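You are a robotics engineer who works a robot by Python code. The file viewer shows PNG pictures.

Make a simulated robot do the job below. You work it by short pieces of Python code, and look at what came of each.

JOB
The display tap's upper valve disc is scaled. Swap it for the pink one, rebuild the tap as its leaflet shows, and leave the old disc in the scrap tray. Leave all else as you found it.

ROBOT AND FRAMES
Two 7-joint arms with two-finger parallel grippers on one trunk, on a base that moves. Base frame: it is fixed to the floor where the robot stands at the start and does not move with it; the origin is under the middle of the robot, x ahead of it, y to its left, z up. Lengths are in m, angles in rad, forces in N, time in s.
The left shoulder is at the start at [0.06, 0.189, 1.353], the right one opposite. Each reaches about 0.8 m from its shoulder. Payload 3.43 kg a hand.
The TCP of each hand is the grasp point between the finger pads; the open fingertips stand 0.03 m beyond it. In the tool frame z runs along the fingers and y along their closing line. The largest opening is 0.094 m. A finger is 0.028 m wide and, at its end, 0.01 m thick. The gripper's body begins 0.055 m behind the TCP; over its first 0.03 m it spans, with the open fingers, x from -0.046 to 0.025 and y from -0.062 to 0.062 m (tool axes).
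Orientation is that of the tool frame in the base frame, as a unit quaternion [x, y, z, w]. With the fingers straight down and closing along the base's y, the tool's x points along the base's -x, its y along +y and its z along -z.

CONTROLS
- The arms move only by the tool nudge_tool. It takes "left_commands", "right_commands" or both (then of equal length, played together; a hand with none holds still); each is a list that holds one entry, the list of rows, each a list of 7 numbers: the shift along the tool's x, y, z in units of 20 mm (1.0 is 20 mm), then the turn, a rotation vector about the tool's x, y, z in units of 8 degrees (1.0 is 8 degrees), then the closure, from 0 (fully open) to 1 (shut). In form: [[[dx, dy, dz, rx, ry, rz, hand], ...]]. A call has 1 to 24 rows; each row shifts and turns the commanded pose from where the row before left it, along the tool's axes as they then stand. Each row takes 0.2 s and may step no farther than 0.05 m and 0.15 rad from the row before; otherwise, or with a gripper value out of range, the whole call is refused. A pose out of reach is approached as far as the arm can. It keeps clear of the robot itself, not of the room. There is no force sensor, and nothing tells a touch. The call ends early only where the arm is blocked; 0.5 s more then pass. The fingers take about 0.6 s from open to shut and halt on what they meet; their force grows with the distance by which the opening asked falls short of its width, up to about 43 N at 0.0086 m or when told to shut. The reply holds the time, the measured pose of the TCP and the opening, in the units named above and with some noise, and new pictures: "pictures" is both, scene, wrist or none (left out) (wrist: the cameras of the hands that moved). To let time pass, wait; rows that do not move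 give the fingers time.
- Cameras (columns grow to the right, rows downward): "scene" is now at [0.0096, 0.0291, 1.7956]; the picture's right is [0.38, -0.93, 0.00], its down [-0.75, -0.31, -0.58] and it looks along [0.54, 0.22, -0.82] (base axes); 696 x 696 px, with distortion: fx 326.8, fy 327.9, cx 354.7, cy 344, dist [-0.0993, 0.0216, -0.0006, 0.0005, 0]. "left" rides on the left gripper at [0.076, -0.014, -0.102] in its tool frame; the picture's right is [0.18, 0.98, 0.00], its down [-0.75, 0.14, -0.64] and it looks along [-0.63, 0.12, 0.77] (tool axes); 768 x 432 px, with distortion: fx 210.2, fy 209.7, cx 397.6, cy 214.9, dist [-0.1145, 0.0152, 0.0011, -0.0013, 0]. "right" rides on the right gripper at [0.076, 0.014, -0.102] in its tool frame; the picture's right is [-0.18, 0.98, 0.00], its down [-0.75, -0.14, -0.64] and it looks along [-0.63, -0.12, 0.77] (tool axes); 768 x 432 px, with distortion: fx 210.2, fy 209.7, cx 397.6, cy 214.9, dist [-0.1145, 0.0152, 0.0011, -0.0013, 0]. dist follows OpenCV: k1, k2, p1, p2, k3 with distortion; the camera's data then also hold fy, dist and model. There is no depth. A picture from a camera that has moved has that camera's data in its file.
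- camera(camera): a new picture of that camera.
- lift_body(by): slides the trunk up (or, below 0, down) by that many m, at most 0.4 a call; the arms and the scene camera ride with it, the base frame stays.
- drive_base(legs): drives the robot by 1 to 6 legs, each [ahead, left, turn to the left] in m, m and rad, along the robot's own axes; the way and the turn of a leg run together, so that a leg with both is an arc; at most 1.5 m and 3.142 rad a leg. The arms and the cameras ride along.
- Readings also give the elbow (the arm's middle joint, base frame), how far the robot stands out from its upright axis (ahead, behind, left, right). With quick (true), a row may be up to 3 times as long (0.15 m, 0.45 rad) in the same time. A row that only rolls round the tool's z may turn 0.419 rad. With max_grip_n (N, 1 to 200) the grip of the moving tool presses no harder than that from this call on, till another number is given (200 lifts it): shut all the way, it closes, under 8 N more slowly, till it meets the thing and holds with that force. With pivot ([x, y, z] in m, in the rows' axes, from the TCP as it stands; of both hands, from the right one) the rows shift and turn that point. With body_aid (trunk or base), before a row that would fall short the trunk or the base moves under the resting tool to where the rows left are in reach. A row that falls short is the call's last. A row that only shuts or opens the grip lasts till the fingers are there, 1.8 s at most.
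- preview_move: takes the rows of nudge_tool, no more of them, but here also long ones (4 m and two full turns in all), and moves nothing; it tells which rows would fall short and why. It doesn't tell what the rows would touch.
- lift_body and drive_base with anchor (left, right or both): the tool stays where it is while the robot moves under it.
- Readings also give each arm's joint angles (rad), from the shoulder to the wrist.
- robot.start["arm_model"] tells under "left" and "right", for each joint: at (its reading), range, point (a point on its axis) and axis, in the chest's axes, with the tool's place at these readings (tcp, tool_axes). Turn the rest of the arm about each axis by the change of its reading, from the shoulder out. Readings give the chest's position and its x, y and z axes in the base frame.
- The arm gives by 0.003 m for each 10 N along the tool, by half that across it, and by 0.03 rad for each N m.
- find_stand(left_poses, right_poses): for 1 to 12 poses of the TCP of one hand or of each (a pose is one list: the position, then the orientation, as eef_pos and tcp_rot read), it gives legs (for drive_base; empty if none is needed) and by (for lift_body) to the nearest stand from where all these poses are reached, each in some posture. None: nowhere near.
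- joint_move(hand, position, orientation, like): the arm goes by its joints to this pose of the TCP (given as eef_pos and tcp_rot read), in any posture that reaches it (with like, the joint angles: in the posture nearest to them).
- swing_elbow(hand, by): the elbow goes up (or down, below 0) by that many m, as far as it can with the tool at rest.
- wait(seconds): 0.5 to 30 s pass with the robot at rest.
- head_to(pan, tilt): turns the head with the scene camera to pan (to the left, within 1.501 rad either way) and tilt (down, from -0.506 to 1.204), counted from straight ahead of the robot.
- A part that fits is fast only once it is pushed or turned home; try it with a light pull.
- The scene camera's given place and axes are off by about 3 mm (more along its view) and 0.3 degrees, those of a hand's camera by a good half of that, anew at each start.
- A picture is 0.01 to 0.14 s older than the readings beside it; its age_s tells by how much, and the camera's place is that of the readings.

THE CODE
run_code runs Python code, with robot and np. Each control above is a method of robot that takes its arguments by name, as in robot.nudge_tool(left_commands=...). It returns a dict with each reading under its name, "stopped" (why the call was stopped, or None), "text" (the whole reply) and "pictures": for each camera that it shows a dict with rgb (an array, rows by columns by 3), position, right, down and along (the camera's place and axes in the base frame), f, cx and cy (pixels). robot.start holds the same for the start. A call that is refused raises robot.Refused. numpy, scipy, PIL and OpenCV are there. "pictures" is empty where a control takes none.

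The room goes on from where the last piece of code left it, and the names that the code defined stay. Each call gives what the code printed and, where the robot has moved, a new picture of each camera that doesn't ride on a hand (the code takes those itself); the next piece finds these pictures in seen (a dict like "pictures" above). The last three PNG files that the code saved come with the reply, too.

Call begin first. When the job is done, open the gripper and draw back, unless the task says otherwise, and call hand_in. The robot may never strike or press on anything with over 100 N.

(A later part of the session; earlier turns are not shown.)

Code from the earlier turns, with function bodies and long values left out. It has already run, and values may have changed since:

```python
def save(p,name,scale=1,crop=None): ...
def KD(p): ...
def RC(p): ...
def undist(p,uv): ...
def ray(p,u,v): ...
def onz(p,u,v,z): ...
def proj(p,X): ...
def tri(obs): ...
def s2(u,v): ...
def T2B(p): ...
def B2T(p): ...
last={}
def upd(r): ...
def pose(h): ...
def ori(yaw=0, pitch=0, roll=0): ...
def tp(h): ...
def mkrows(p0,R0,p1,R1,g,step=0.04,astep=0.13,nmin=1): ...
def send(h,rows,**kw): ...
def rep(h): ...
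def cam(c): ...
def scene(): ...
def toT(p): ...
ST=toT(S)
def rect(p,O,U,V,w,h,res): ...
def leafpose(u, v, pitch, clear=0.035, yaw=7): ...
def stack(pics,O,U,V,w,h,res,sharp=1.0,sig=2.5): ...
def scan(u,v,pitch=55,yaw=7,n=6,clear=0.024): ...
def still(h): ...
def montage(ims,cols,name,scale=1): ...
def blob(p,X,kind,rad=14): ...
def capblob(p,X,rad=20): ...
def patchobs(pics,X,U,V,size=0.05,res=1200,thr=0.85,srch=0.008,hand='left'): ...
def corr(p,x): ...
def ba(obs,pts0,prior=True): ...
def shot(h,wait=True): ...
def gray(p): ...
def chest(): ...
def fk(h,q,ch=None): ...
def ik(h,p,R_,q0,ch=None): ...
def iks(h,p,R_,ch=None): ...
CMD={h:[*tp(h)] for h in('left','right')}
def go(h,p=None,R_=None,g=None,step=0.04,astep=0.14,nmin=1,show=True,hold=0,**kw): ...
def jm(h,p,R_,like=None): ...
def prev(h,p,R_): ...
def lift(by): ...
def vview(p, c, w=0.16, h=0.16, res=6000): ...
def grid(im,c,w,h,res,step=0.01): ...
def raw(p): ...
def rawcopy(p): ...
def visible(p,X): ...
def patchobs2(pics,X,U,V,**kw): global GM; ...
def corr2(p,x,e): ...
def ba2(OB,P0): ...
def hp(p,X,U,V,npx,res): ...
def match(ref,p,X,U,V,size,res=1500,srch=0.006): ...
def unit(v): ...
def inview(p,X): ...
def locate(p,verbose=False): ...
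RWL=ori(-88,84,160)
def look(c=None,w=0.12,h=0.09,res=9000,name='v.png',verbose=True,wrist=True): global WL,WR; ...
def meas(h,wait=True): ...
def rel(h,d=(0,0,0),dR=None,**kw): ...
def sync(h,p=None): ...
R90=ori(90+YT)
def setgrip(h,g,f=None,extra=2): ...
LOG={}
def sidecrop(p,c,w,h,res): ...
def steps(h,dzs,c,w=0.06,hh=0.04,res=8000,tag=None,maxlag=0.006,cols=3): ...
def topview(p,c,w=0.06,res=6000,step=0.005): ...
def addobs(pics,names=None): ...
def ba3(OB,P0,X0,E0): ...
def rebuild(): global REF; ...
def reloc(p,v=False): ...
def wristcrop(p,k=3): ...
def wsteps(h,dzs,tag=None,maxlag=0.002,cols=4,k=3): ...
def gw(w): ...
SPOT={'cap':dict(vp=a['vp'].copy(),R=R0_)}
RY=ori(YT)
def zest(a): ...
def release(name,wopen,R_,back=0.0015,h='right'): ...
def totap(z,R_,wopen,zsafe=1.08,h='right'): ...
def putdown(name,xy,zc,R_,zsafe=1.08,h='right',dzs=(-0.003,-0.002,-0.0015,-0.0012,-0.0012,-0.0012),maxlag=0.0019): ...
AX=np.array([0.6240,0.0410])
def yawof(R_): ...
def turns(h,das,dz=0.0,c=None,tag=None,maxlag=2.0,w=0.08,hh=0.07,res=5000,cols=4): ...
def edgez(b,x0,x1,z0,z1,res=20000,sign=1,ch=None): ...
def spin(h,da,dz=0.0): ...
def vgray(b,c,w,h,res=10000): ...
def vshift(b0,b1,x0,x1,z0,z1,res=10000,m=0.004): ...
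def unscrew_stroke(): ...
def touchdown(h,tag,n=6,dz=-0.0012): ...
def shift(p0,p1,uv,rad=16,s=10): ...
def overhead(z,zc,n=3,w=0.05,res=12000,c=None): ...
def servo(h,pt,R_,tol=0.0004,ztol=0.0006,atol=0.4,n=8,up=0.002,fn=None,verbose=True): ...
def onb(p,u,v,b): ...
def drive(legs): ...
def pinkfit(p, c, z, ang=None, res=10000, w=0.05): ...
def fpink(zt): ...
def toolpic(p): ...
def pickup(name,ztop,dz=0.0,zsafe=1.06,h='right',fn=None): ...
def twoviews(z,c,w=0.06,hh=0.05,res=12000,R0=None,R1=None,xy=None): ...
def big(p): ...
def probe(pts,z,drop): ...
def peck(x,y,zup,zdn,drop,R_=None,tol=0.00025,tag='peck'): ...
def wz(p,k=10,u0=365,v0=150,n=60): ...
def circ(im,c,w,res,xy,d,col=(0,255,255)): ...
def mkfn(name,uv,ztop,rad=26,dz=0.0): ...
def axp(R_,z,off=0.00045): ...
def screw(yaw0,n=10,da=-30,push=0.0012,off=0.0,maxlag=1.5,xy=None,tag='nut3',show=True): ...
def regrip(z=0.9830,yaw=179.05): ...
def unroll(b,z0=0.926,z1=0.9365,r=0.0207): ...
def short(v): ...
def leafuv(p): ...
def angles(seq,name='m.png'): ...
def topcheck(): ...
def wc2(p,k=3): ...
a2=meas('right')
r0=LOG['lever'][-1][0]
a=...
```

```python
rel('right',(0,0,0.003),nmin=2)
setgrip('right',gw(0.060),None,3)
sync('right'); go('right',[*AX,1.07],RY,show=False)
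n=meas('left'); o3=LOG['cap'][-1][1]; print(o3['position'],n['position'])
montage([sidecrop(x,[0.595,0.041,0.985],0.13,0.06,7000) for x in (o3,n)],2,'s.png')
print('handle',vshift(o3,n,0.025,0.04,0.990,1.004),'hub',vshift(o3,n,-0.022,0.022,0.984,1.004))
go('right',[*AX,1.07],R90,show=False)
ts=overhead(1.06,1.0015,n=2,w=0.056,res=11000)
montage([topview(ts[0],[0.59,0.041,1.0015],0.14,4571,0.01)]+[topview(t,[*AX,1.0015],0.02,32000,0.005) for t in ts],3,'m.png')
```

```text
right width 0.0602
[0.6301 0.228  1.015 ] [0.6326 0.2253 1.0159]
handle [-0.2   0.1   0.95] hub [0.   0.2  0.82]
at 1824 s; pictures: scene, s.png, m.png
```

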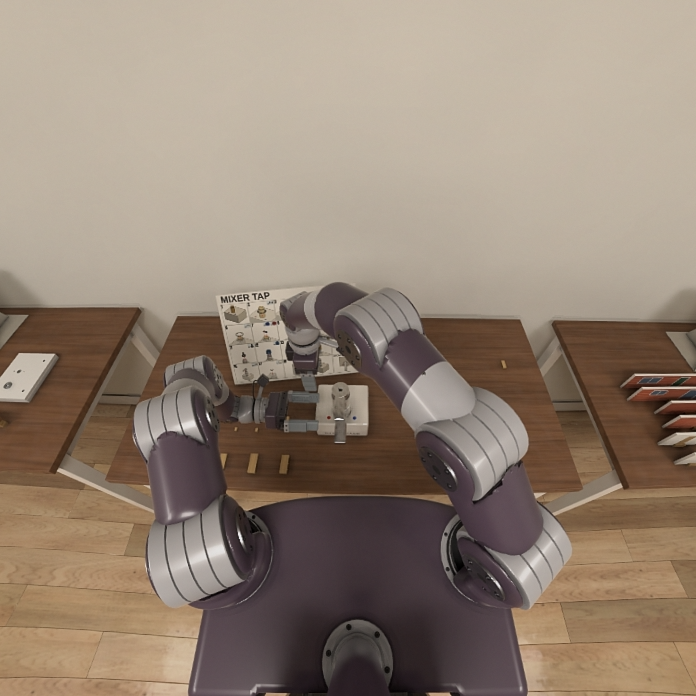

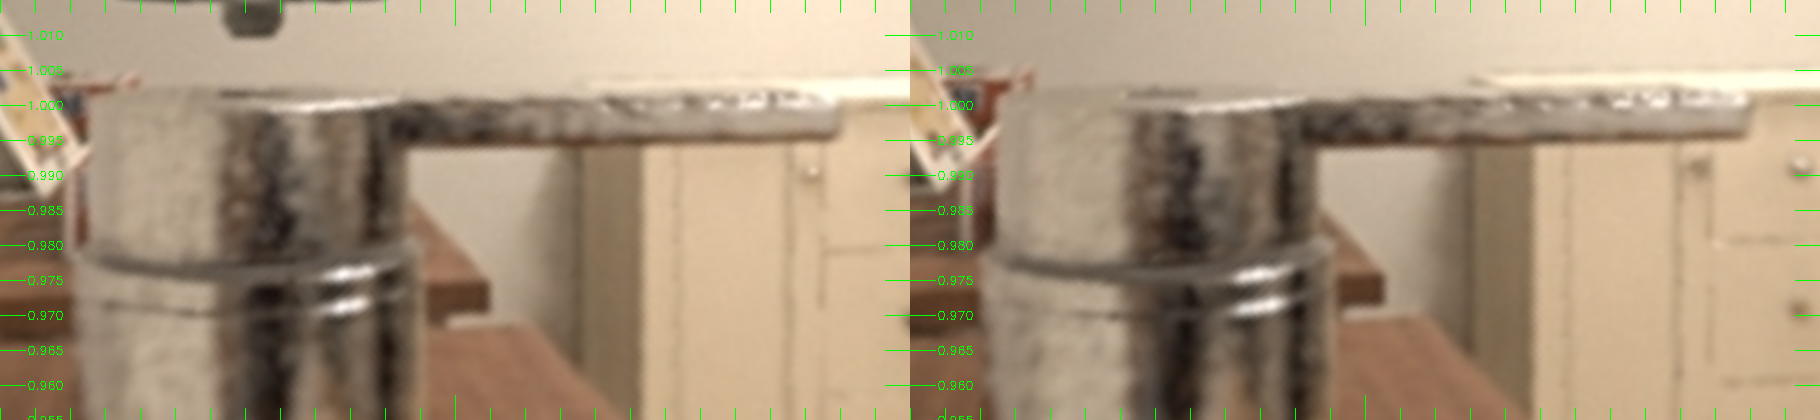

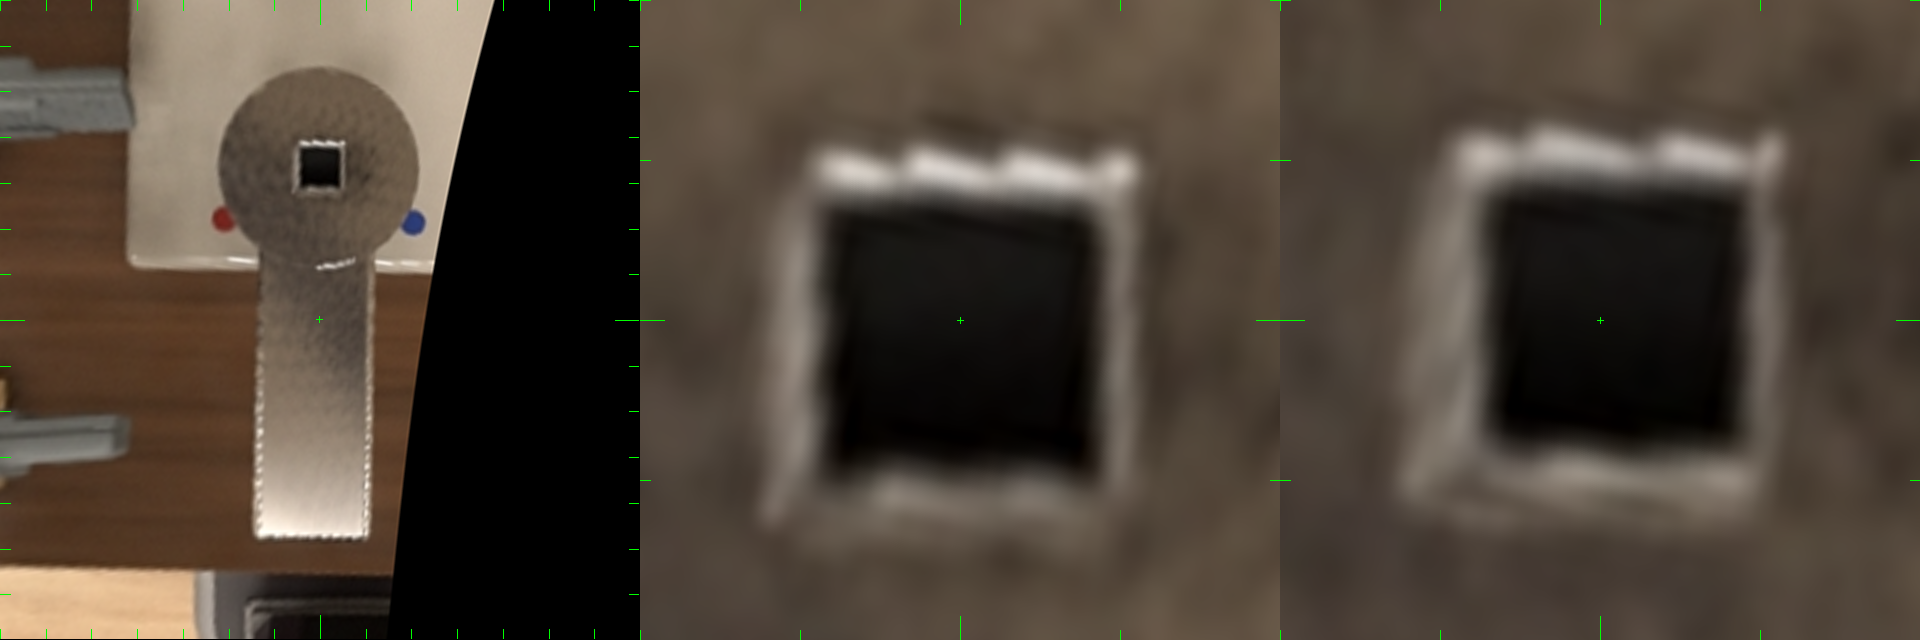

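```python
print(SPOT['cap'])
for a,b in LOG['cap']: print(a['vp'],a['w'],round(yawof(a['vR']),1))
for x in LOG['capdown']:
    a=x if isinstance(x,dict) else x[0]; print(a['vp'],a['w'],a['nf'])
Rc=SPOT['cap']['R']; cp=SPOT['cap']['vp'].copy()
go('right',[0.62,0.0,1.08],R90,g=gw(0.030),show=False); go('right',[0.60,-0.16,1.08],Rc,show=False); go('right',[*cp[:2],1.0],Rc,show=False)
go('right',[*cp[:2],0.87],Rc,show=False); sync('right'); go('right',[*cp[:2],0.855],Rc,show=False)
a=servo('right',[*cp[:2],0.852],Rc,tol=0.001,ztol=0.0015,n=4)
x=LOG['capdown'][-1]; x=x if isinstance(x,dict) else x[0]
montage([wristcrop(x,4),wristcrop(a,4),topview(a,[0.588,-0.309,0.809],0.04,16000)],3,'m.png')
```

```text
{'vp': array([ 0.5881, -0.3096,  0.8354]), 'R': array([[-1.,  0.,  0.],
       [ 0.,  1.,  0.],
       [ 0.,  0., -1.]])}
[0.624  0.0414 1.032 ] 0.0145 89.1
[0.6233 0.0408 1.0336] 0.0145 89.0
[0.6245 0.041  1.0356] 0.0145 89.0
[0.6236 0.041  1.0366] 0.0145 89.0
[0.6236 0.0409 1.0383] 0.0145 89.1
[0.6229 0.04   1.0423] 0.0145 89.0
[0.6238 0.0405 1.0445] 0.0145 89.0
[ 0.5875 -0.31    0.8393] 0.0144 3
[ 0.5881 -0.3092  0.8373] 0.0144 2
[ 0.5881 -0.3096  0.8357] 0.0144 2
[ 0.5881 -0.3096  0.8354] 0.0144 2
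  servo 0 e [-1.81 -0.68 -2.93] deg [ 0.08 -0.11  0.19] nf 3 
  servo 1 e [ 0.65  1.   -0.06] deg [ 0.08 -0.1   0.14] nf 3 
  servo 2 e [ 1.54  0.08 -0.76] deg [-0.28  0.18 -0.2 ] nf 3 
  servo 3 e [ 0.33 -0.92 -1.44] deg [-0.22  0.08 -0.23] nf 3 OK
at 1837 s; pictures: scene, m.png
```

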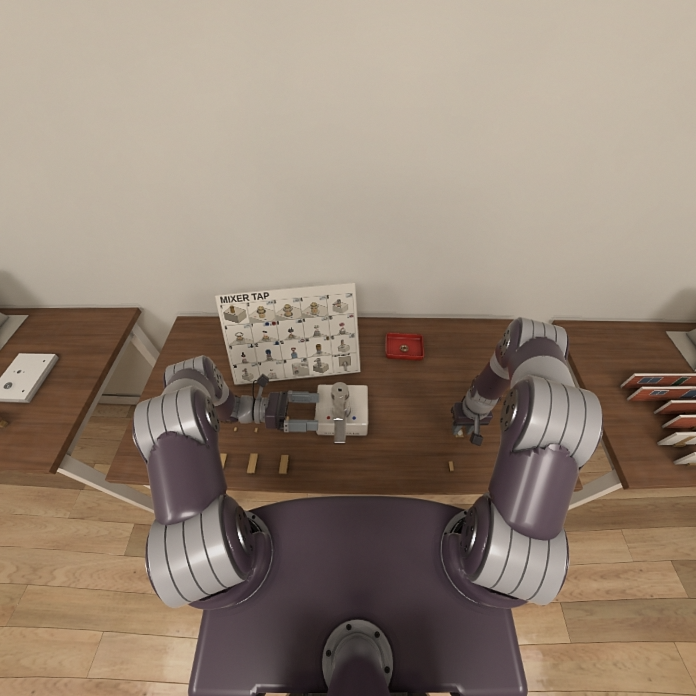

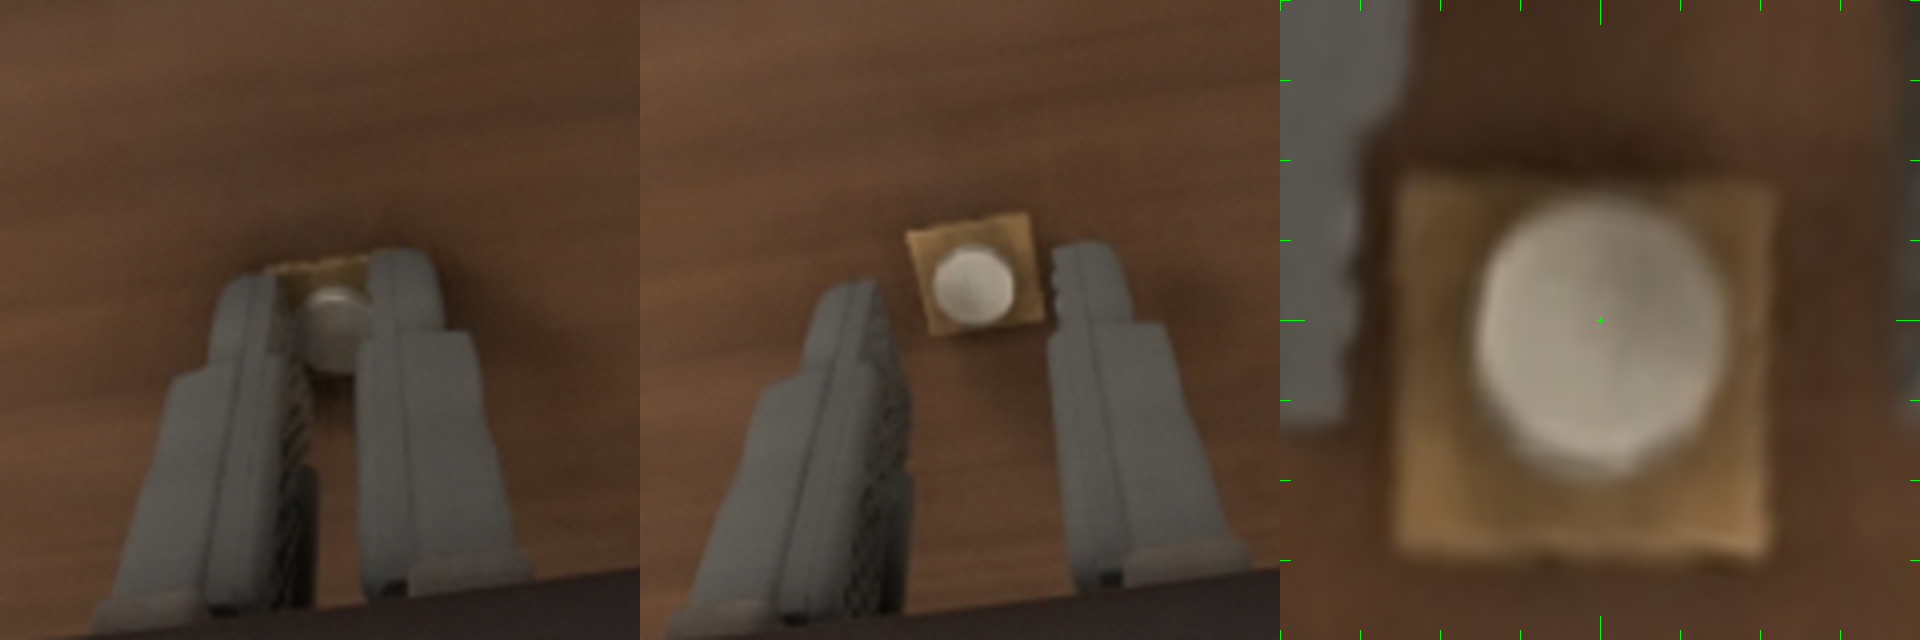

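```python
go('right',[0.5881,-0.3092,0.841],Rc,show=False,nmin=3)
a=servo('right',[0.5881,-0.3092,0.839],Rc,tol=0.0005,ztol=0.001,n=8,verbose=False)
go('right',[0.5881,-0.3092,0.8354],Rc,show=False,nmin=2); a=meas('right'); print(a['vp'],a['nf'])
if a['vp'][2]>0.8361:
    rel('right',(0,0,-0.001),nmin=2); a=meas('right'); print(a['vp'],a['nf'])
i0=wristcrop(a,4)
setgrip('right',1.0,20,5); a1=meas('right'); print(a1['vp'],a1['w'])
montage([i0,wristcrop(a1,4),wristcrop(x,4)],3,'m.png')
```

```text
servo 2 e [ 0.25 -0.04  0.56] deg [-0.01  0.06  0.12] nf 2 OK
[ 0.5884 -0.3086  0.8357] 2
right width 0.0143
[ 0.5881 -0.3086  0.8359] 0.0143
at 1846 s; pictures: scene, m.png
```

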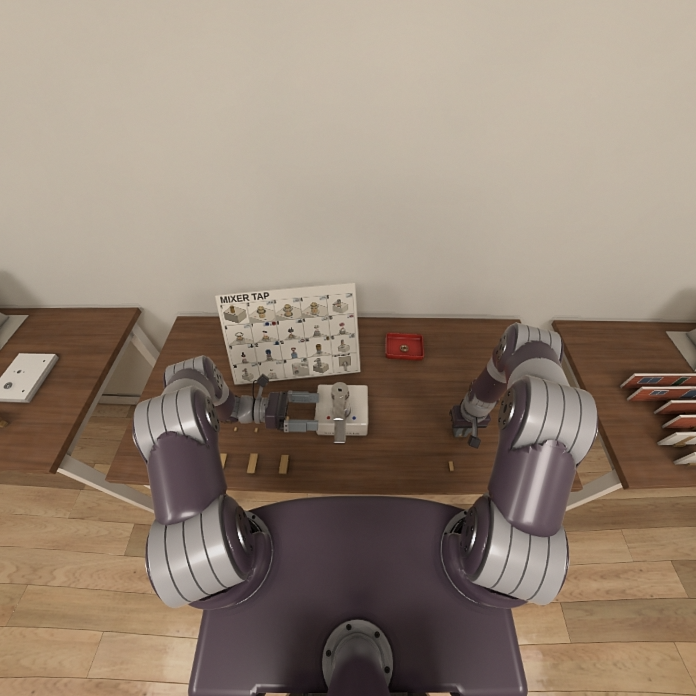

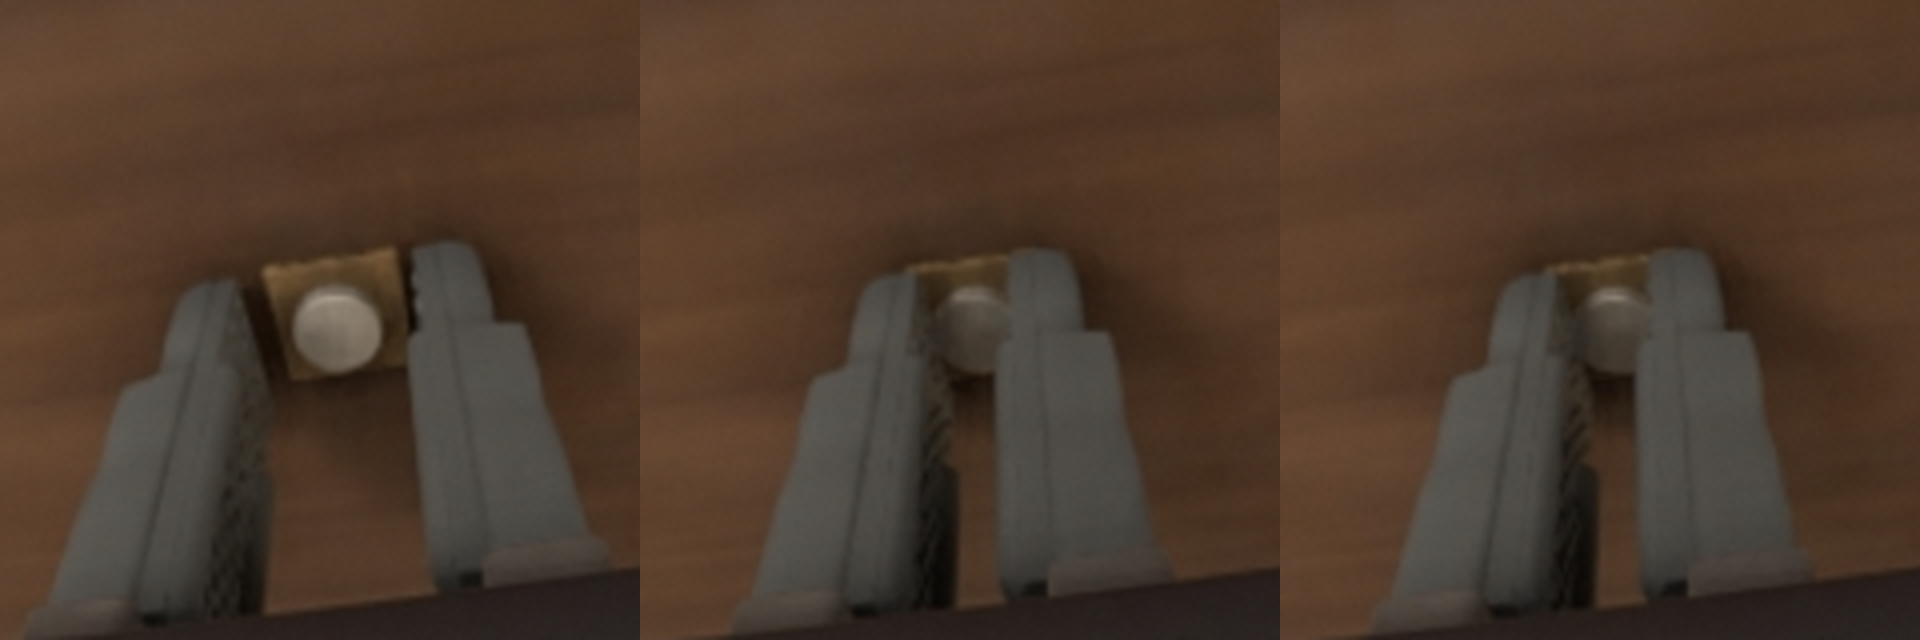

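```python
sync('right')
a=wsteps('right',[0.002,0.003,0.005,0.01],maxlag=0.003)
import shutil; shutil.copy('m.png','w.png')
if abs(a['w']-0.0143)<0.0008:
    totap(1.05,RY,None,zsafe=1.08)
    a=twoviews(1.043,1.006,0.04,0.025,20000)
print(a['w'])
```

```text
cmd z 0.8379 vp [ 0.5871 -0.3095  0.8384] read [ 0.5871 -0.3099  0.839 ] lag [ 1.   0.9 -0.5] nf 2 w 0.0143 tilt [0.02 0.21 0.03]
cmd z 0.8409 vp [ 0.5876 -0.3095  0.8403] read [ 0.5882 -0.3091  0.8406] lag [0.5 0.9 0.6] nf 2 w 0.0143 tilt [0.05 0.07 0.05]
cmd z 0.8459 vp [ 0.589  -0.3098  0.8457] read [ 0.5889 -0.3099  0.8456] lag [-0.9  1.3  0.2] nf 3 w 0.0143 tilt [0.11 0.1  0.17]
cmd z 0.8559 vp [ 0.5886 -0.3095  0.855 ] read [ 0.5888 -0.3106  0.8547] lag [-0.5  0.9  0.9] nf 3 w 0.0143 tilt [ 0.03 -0.    0.08]
vp [0.6238 0.0421 1.0435] tilt [-0.4  -0.03 -0.22] 5
vp [0.6242 0.0408 1.0439] tilt [0.18 0.05 0.2 ] 9
0.0143
at 1864 s; pictures: scene, w.png, m.png
```

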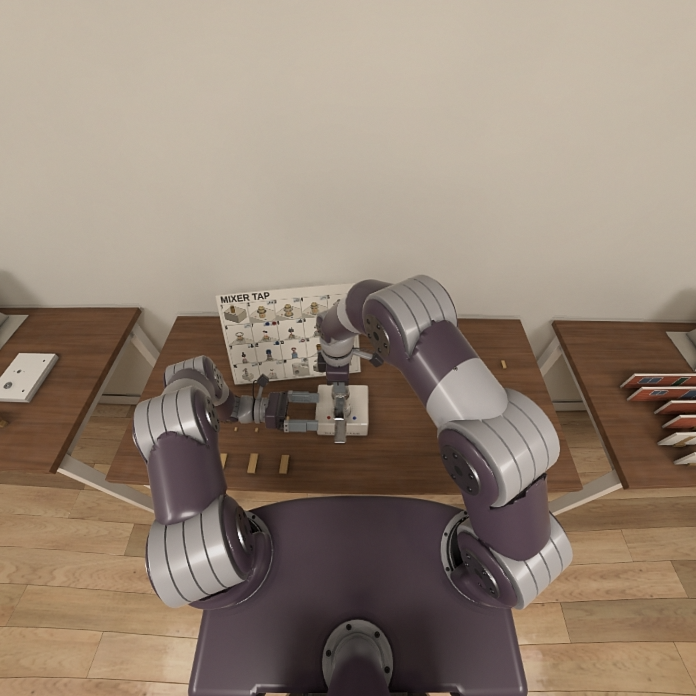

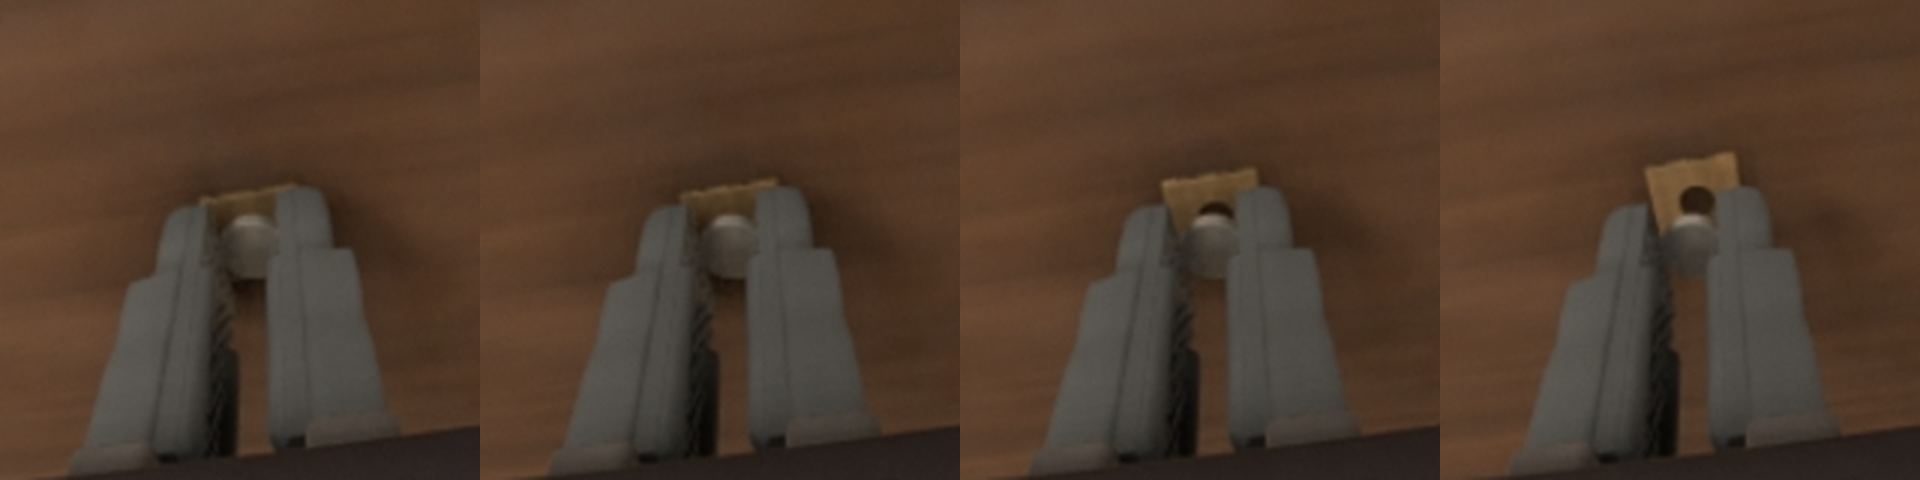

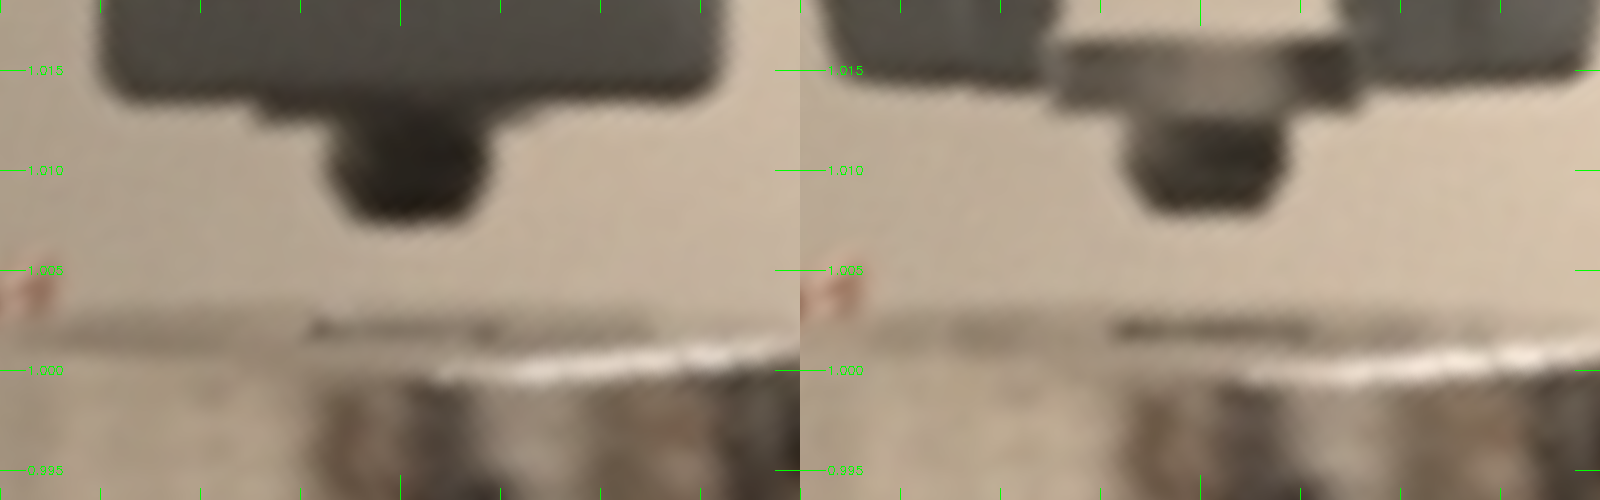

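```python
go('right',[0.6240,0.0411,1.0405],R90,show=False,nmin=2)
p=servo('right',[0.6240,0.0411,1.040],R90,tol=0.0003,ztol=0.001,n=7,up=0.002,verbose=False)
steps('right',[-0.003,-0.002,-0.0015,-0.0015,-0.0015,-0.0015],[*AX,1.004],w=0.04,hh=0.025,res=14000,tag='cap2',cols=3,maxlag=0.0025)
```

```text
servo 2 e [-0.05  0.22 -0.44] deg [-0.25 -0.06 -0.24] nf 8 OK
cmd z 1.0370 vp [0.6252 0.041  1.0371] lag [-1.2  0.1 -0.1] w 0.0143 tilt [0.19 0.04 0.28]
cmd z 1.0350 vp [0.6244 0.041  1.036 ] lag [-0.4  0.1 -1. ] w 0.0143 tilt [0.24 0.09 0.26]
cmd z 1.0335 vp [0.6245 0.0402 1.0339] lag [-0.5  0.9 -0.4] w 0.0143 tilt [0.26 0.03 0.24]
cmd z 1.0320 vp [0.624  0.0405 1.0329] lag [-0.   0.6 -0.9] w 0.0143 tilt [0.24 0.03 0.23]
cmd z 1.0305 vp [0.6241 0.0406 1.0327] lag [-0.1  0.5 -2.2] w 0.0143 tilt [ 0.25 -0.02  0.22]
cmd z 1.0290 vp [0.6243 0.0406 1.0332] lag [-0.3  0.5 -4.2] w 0.0143 tilt [ 0.27 -0.07  0.27]
lag limit
at 1875 s; pictures: scene, m.png
```

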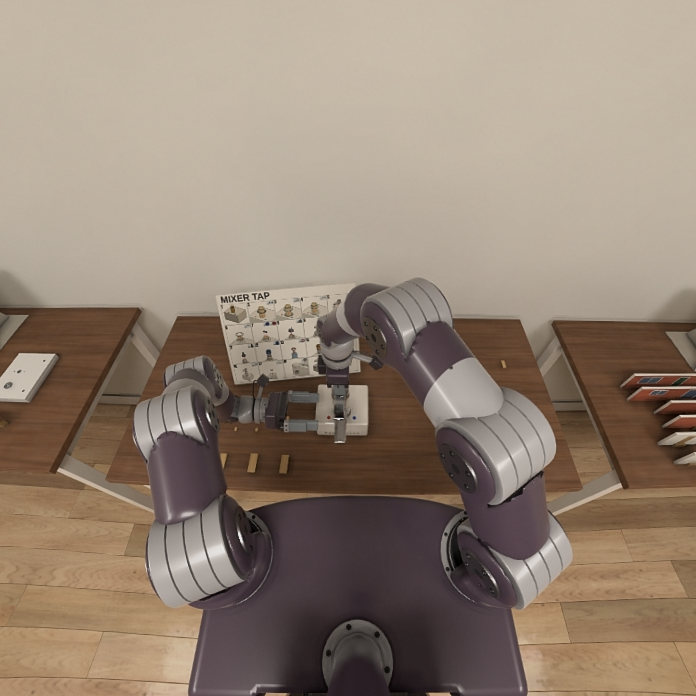

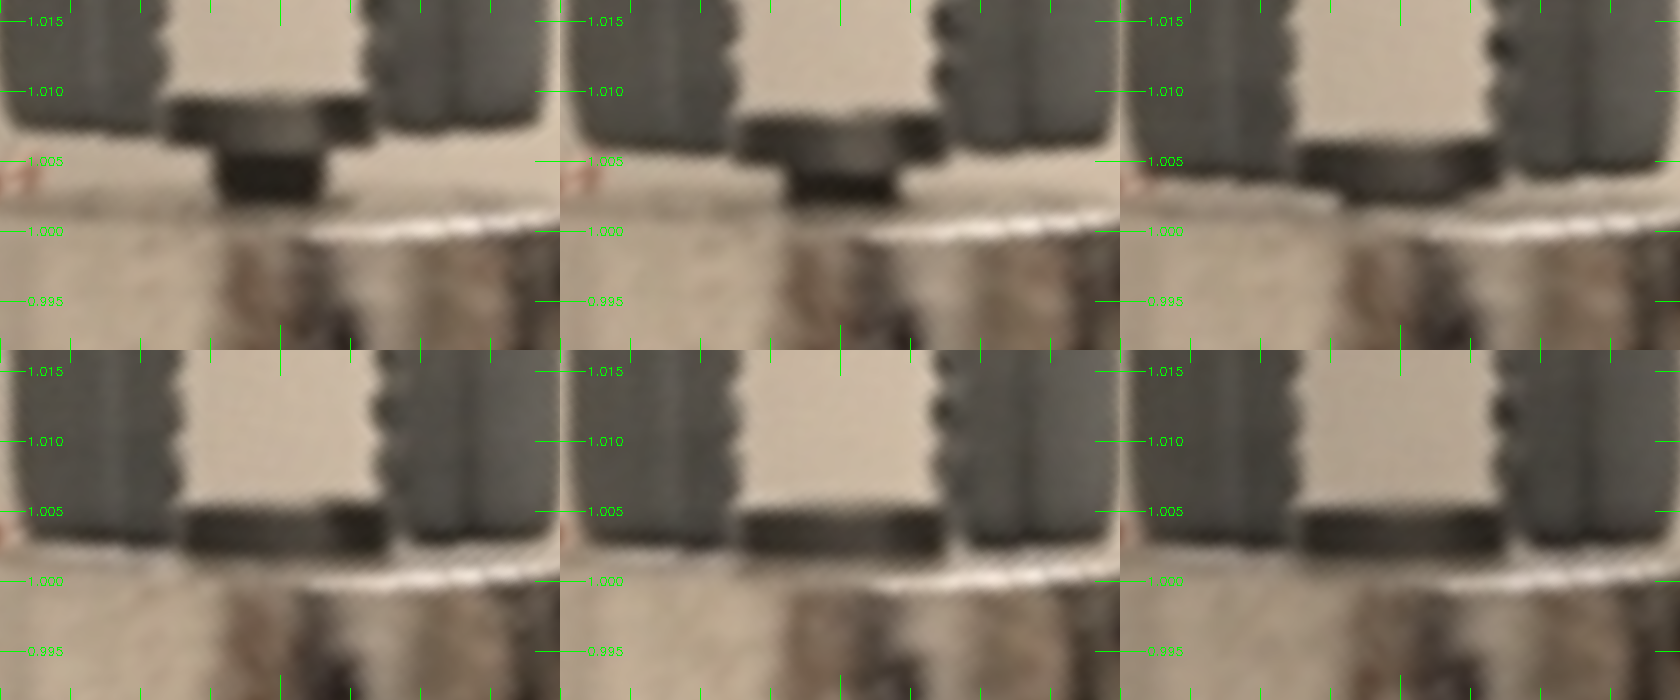

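```python
rel('right',(0,0,0.0038),nmin=2)
setgrip('right',gw(0.030),None,3)
sync('right'); go('right',[*AX,1.08],R90,show=False)
n=meas('left'); o4=LOG['cap'][0][1]
montage([sidecrop(x,[*AX,1.0],0.05,0.025,16000) for x in (o4,n)]+[sidecrop(x,[0.60,0.041,0.945],0.2,0.16,4000) for x in (o4,n)],2,'s.png')
ts=overhead(1.06,1.0015,n=2,w=0.056,res=11000)
montage([topview(t,[0.59,0.041,1.0015],0.14,4571,0.01) for t in ts],2,'m.png')
```

```text
right width 0.0301
at 1881 s; pictures: scene, s.png, m.png
```

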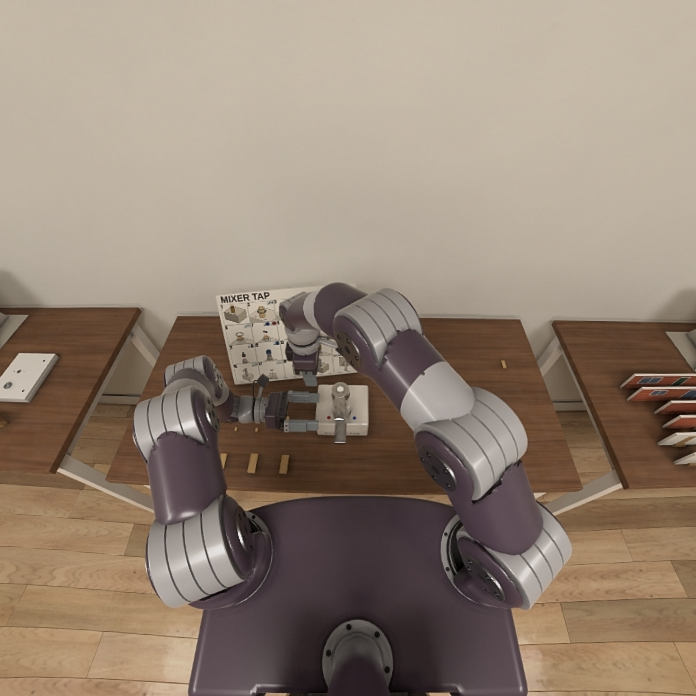

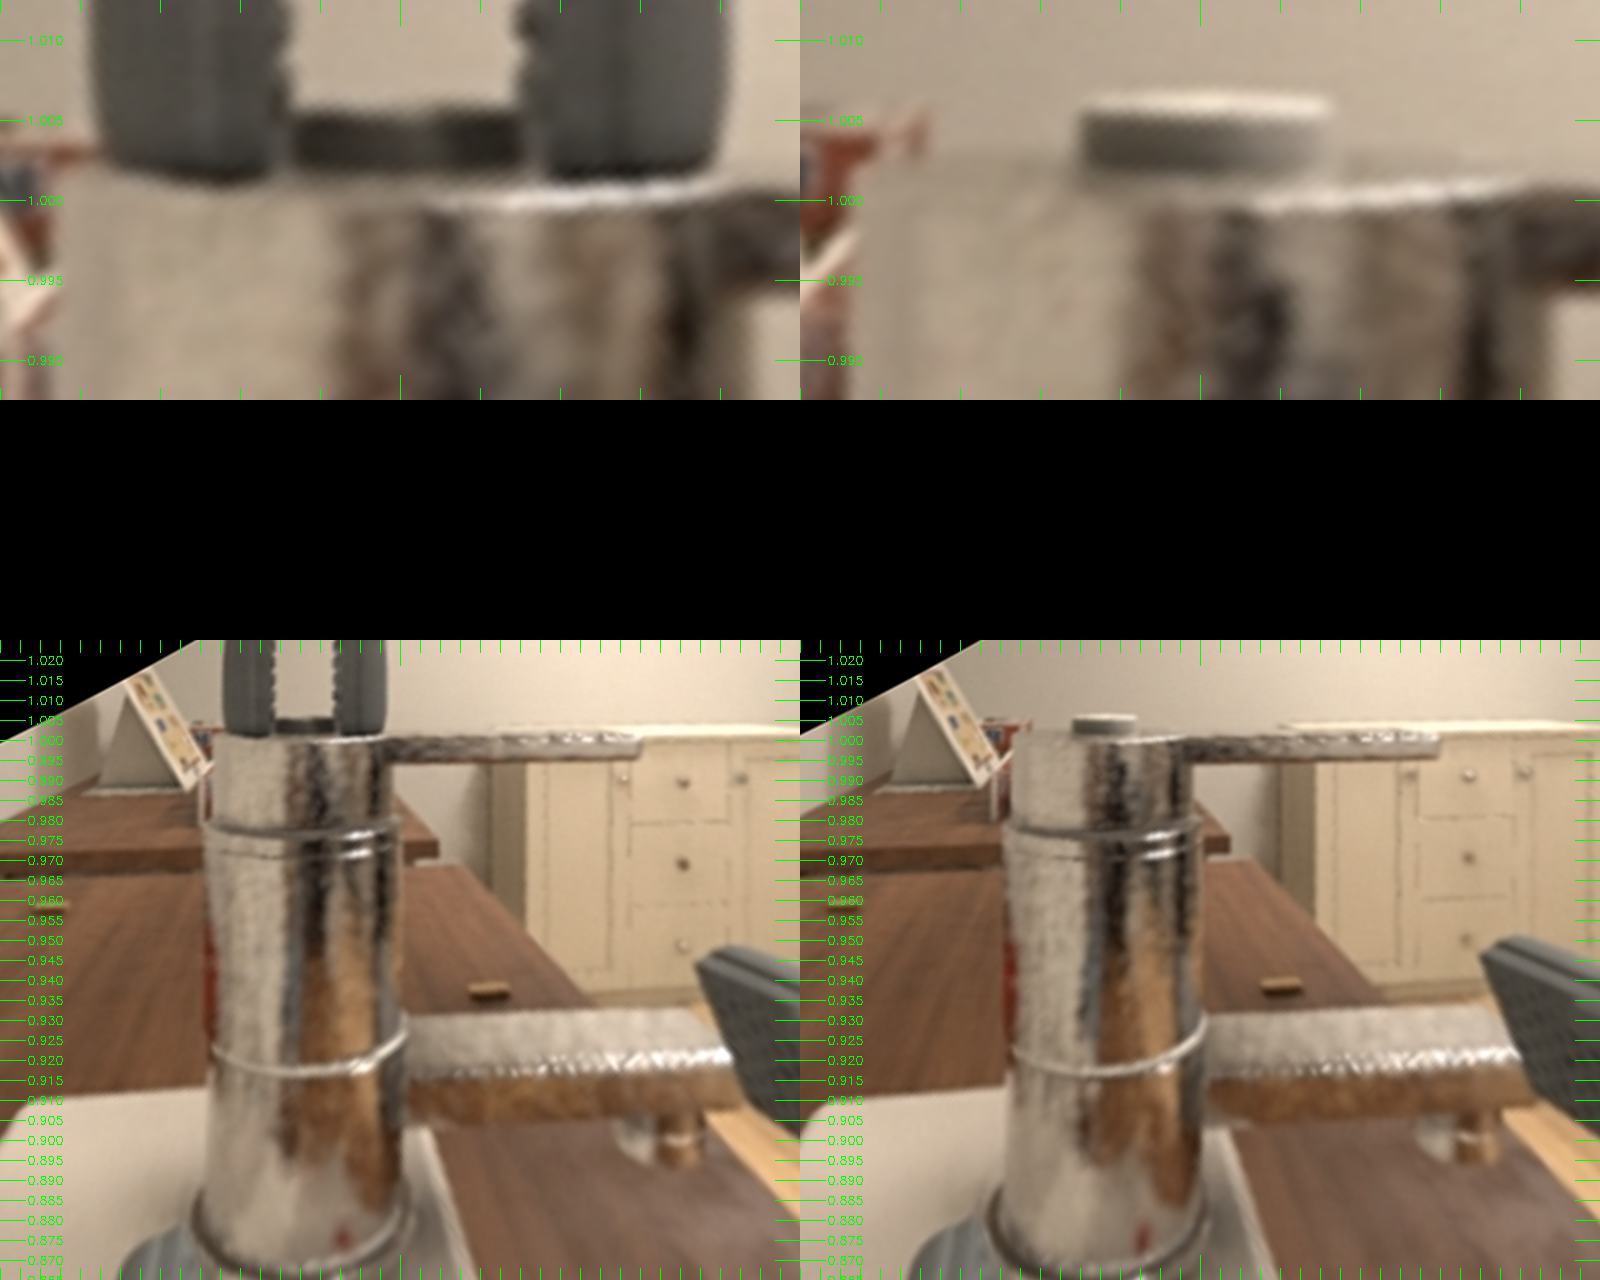

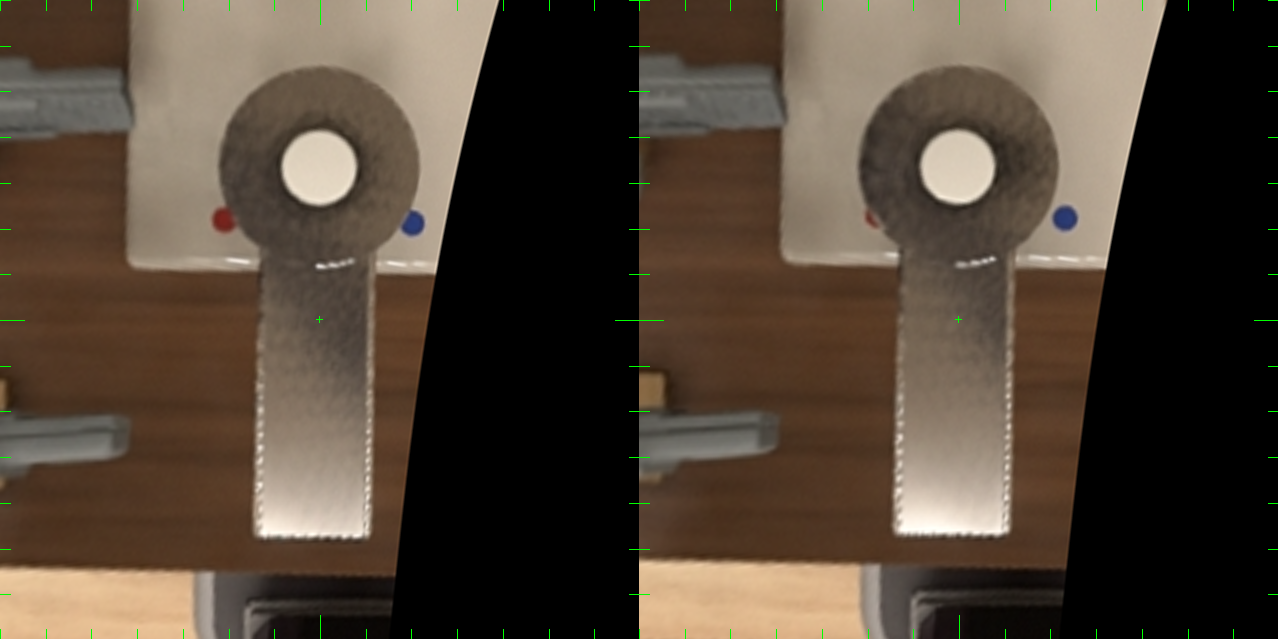

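```python
go('right',[0.62,0.0,1.10],R90,g=0.0,show=False); go('right',[0.66,-0.20,1.10],RY,show=False)
t=meas('right'); so=SPOT['old']['vp']; print(so)
i_tray=topview(t,[so[0],so[1],0.805],0.16,4000,0.01)
go('right',[0.52,-0.30,1.12],RY,show=False)
go('left',[0.60,0.21,0.97],RWL,show=False); go('left',[0.56,0.28,1.06],RWL,show=False); go('left',[0.50,0.32,1.12],RWL,g=0.0)
robot.wait(seconds=2.0)
sc=scene()
s0=toT(robot.start['pictures']['scene']) if 'pictures' in robot.start else None
O=np.array([0.45,0.55,0.80]);U=np.array([0,-1.,0]);V=np.array([1.,0,0])
ims=[rect(p,O,U,V,1.1,0.62,1000) for p in (ST,sc)]
save(np.vstack(ims),'m.png'); save(i_tray,'s.png')
print(last['left_gripper_width'],last['right_gripper_width'])
```

```text
[ 0.9054 -0.1727  0.8348]
right at [ 0.5159 -0.2999  1.1205] err mm [-4.1  0.1  0.5] deg [-0.13 -0.1  -0.15] w 0.0937
left at [0.5025 0.3193 1.1223] err mm [ 2.5 -0.7  2.3] deg [0.12 0.1  0.16] w 0.0939
0.0939 0.0937
at 1892 s; pictures: scene, m.png, s.png
```

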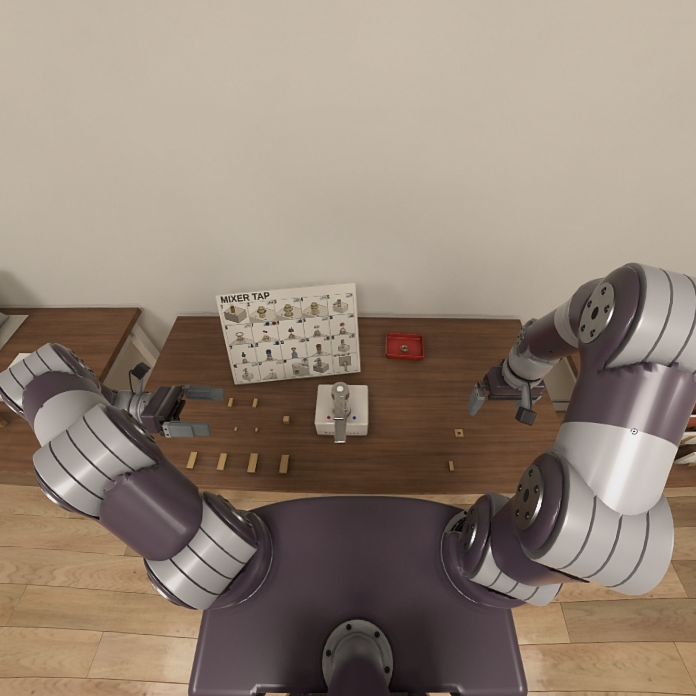

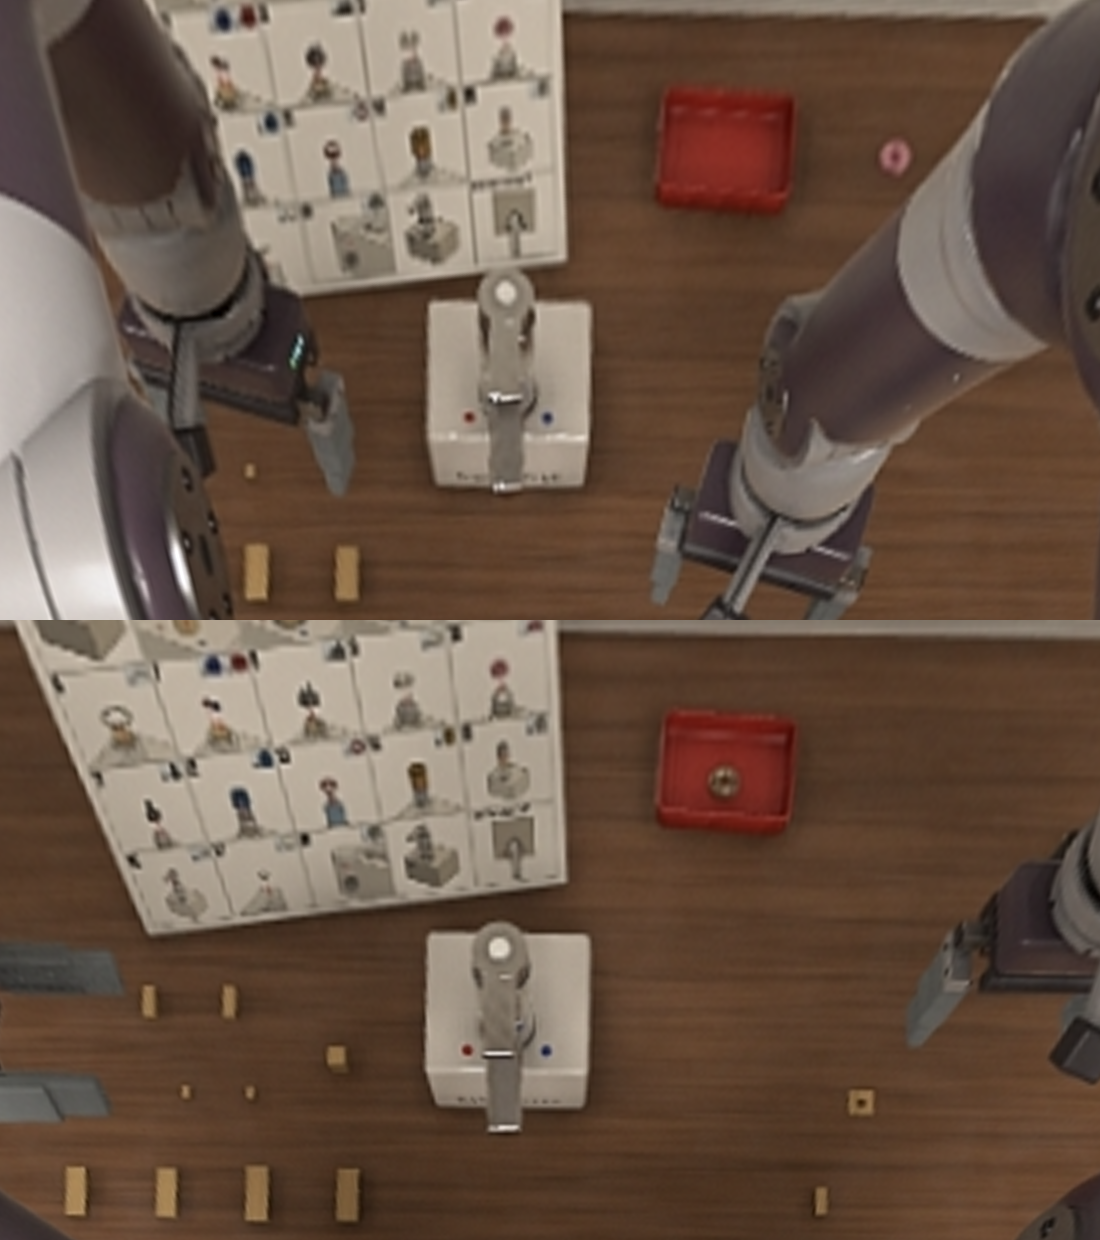

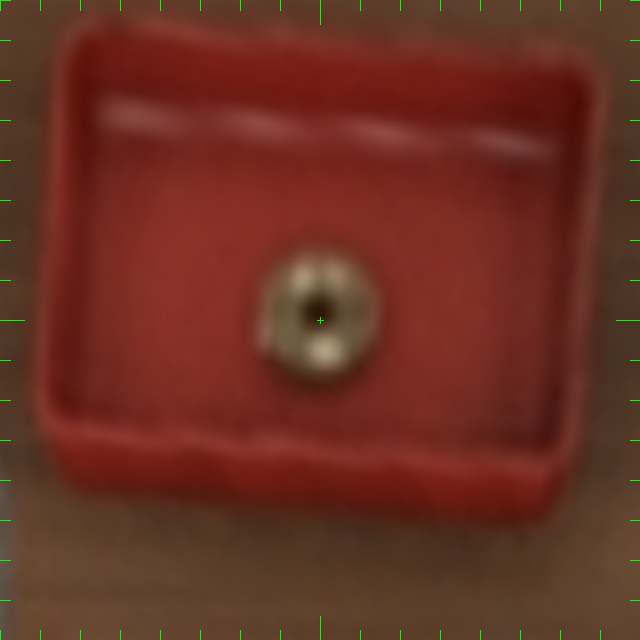

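Request:
hand_in()

```text
Handed in.
```

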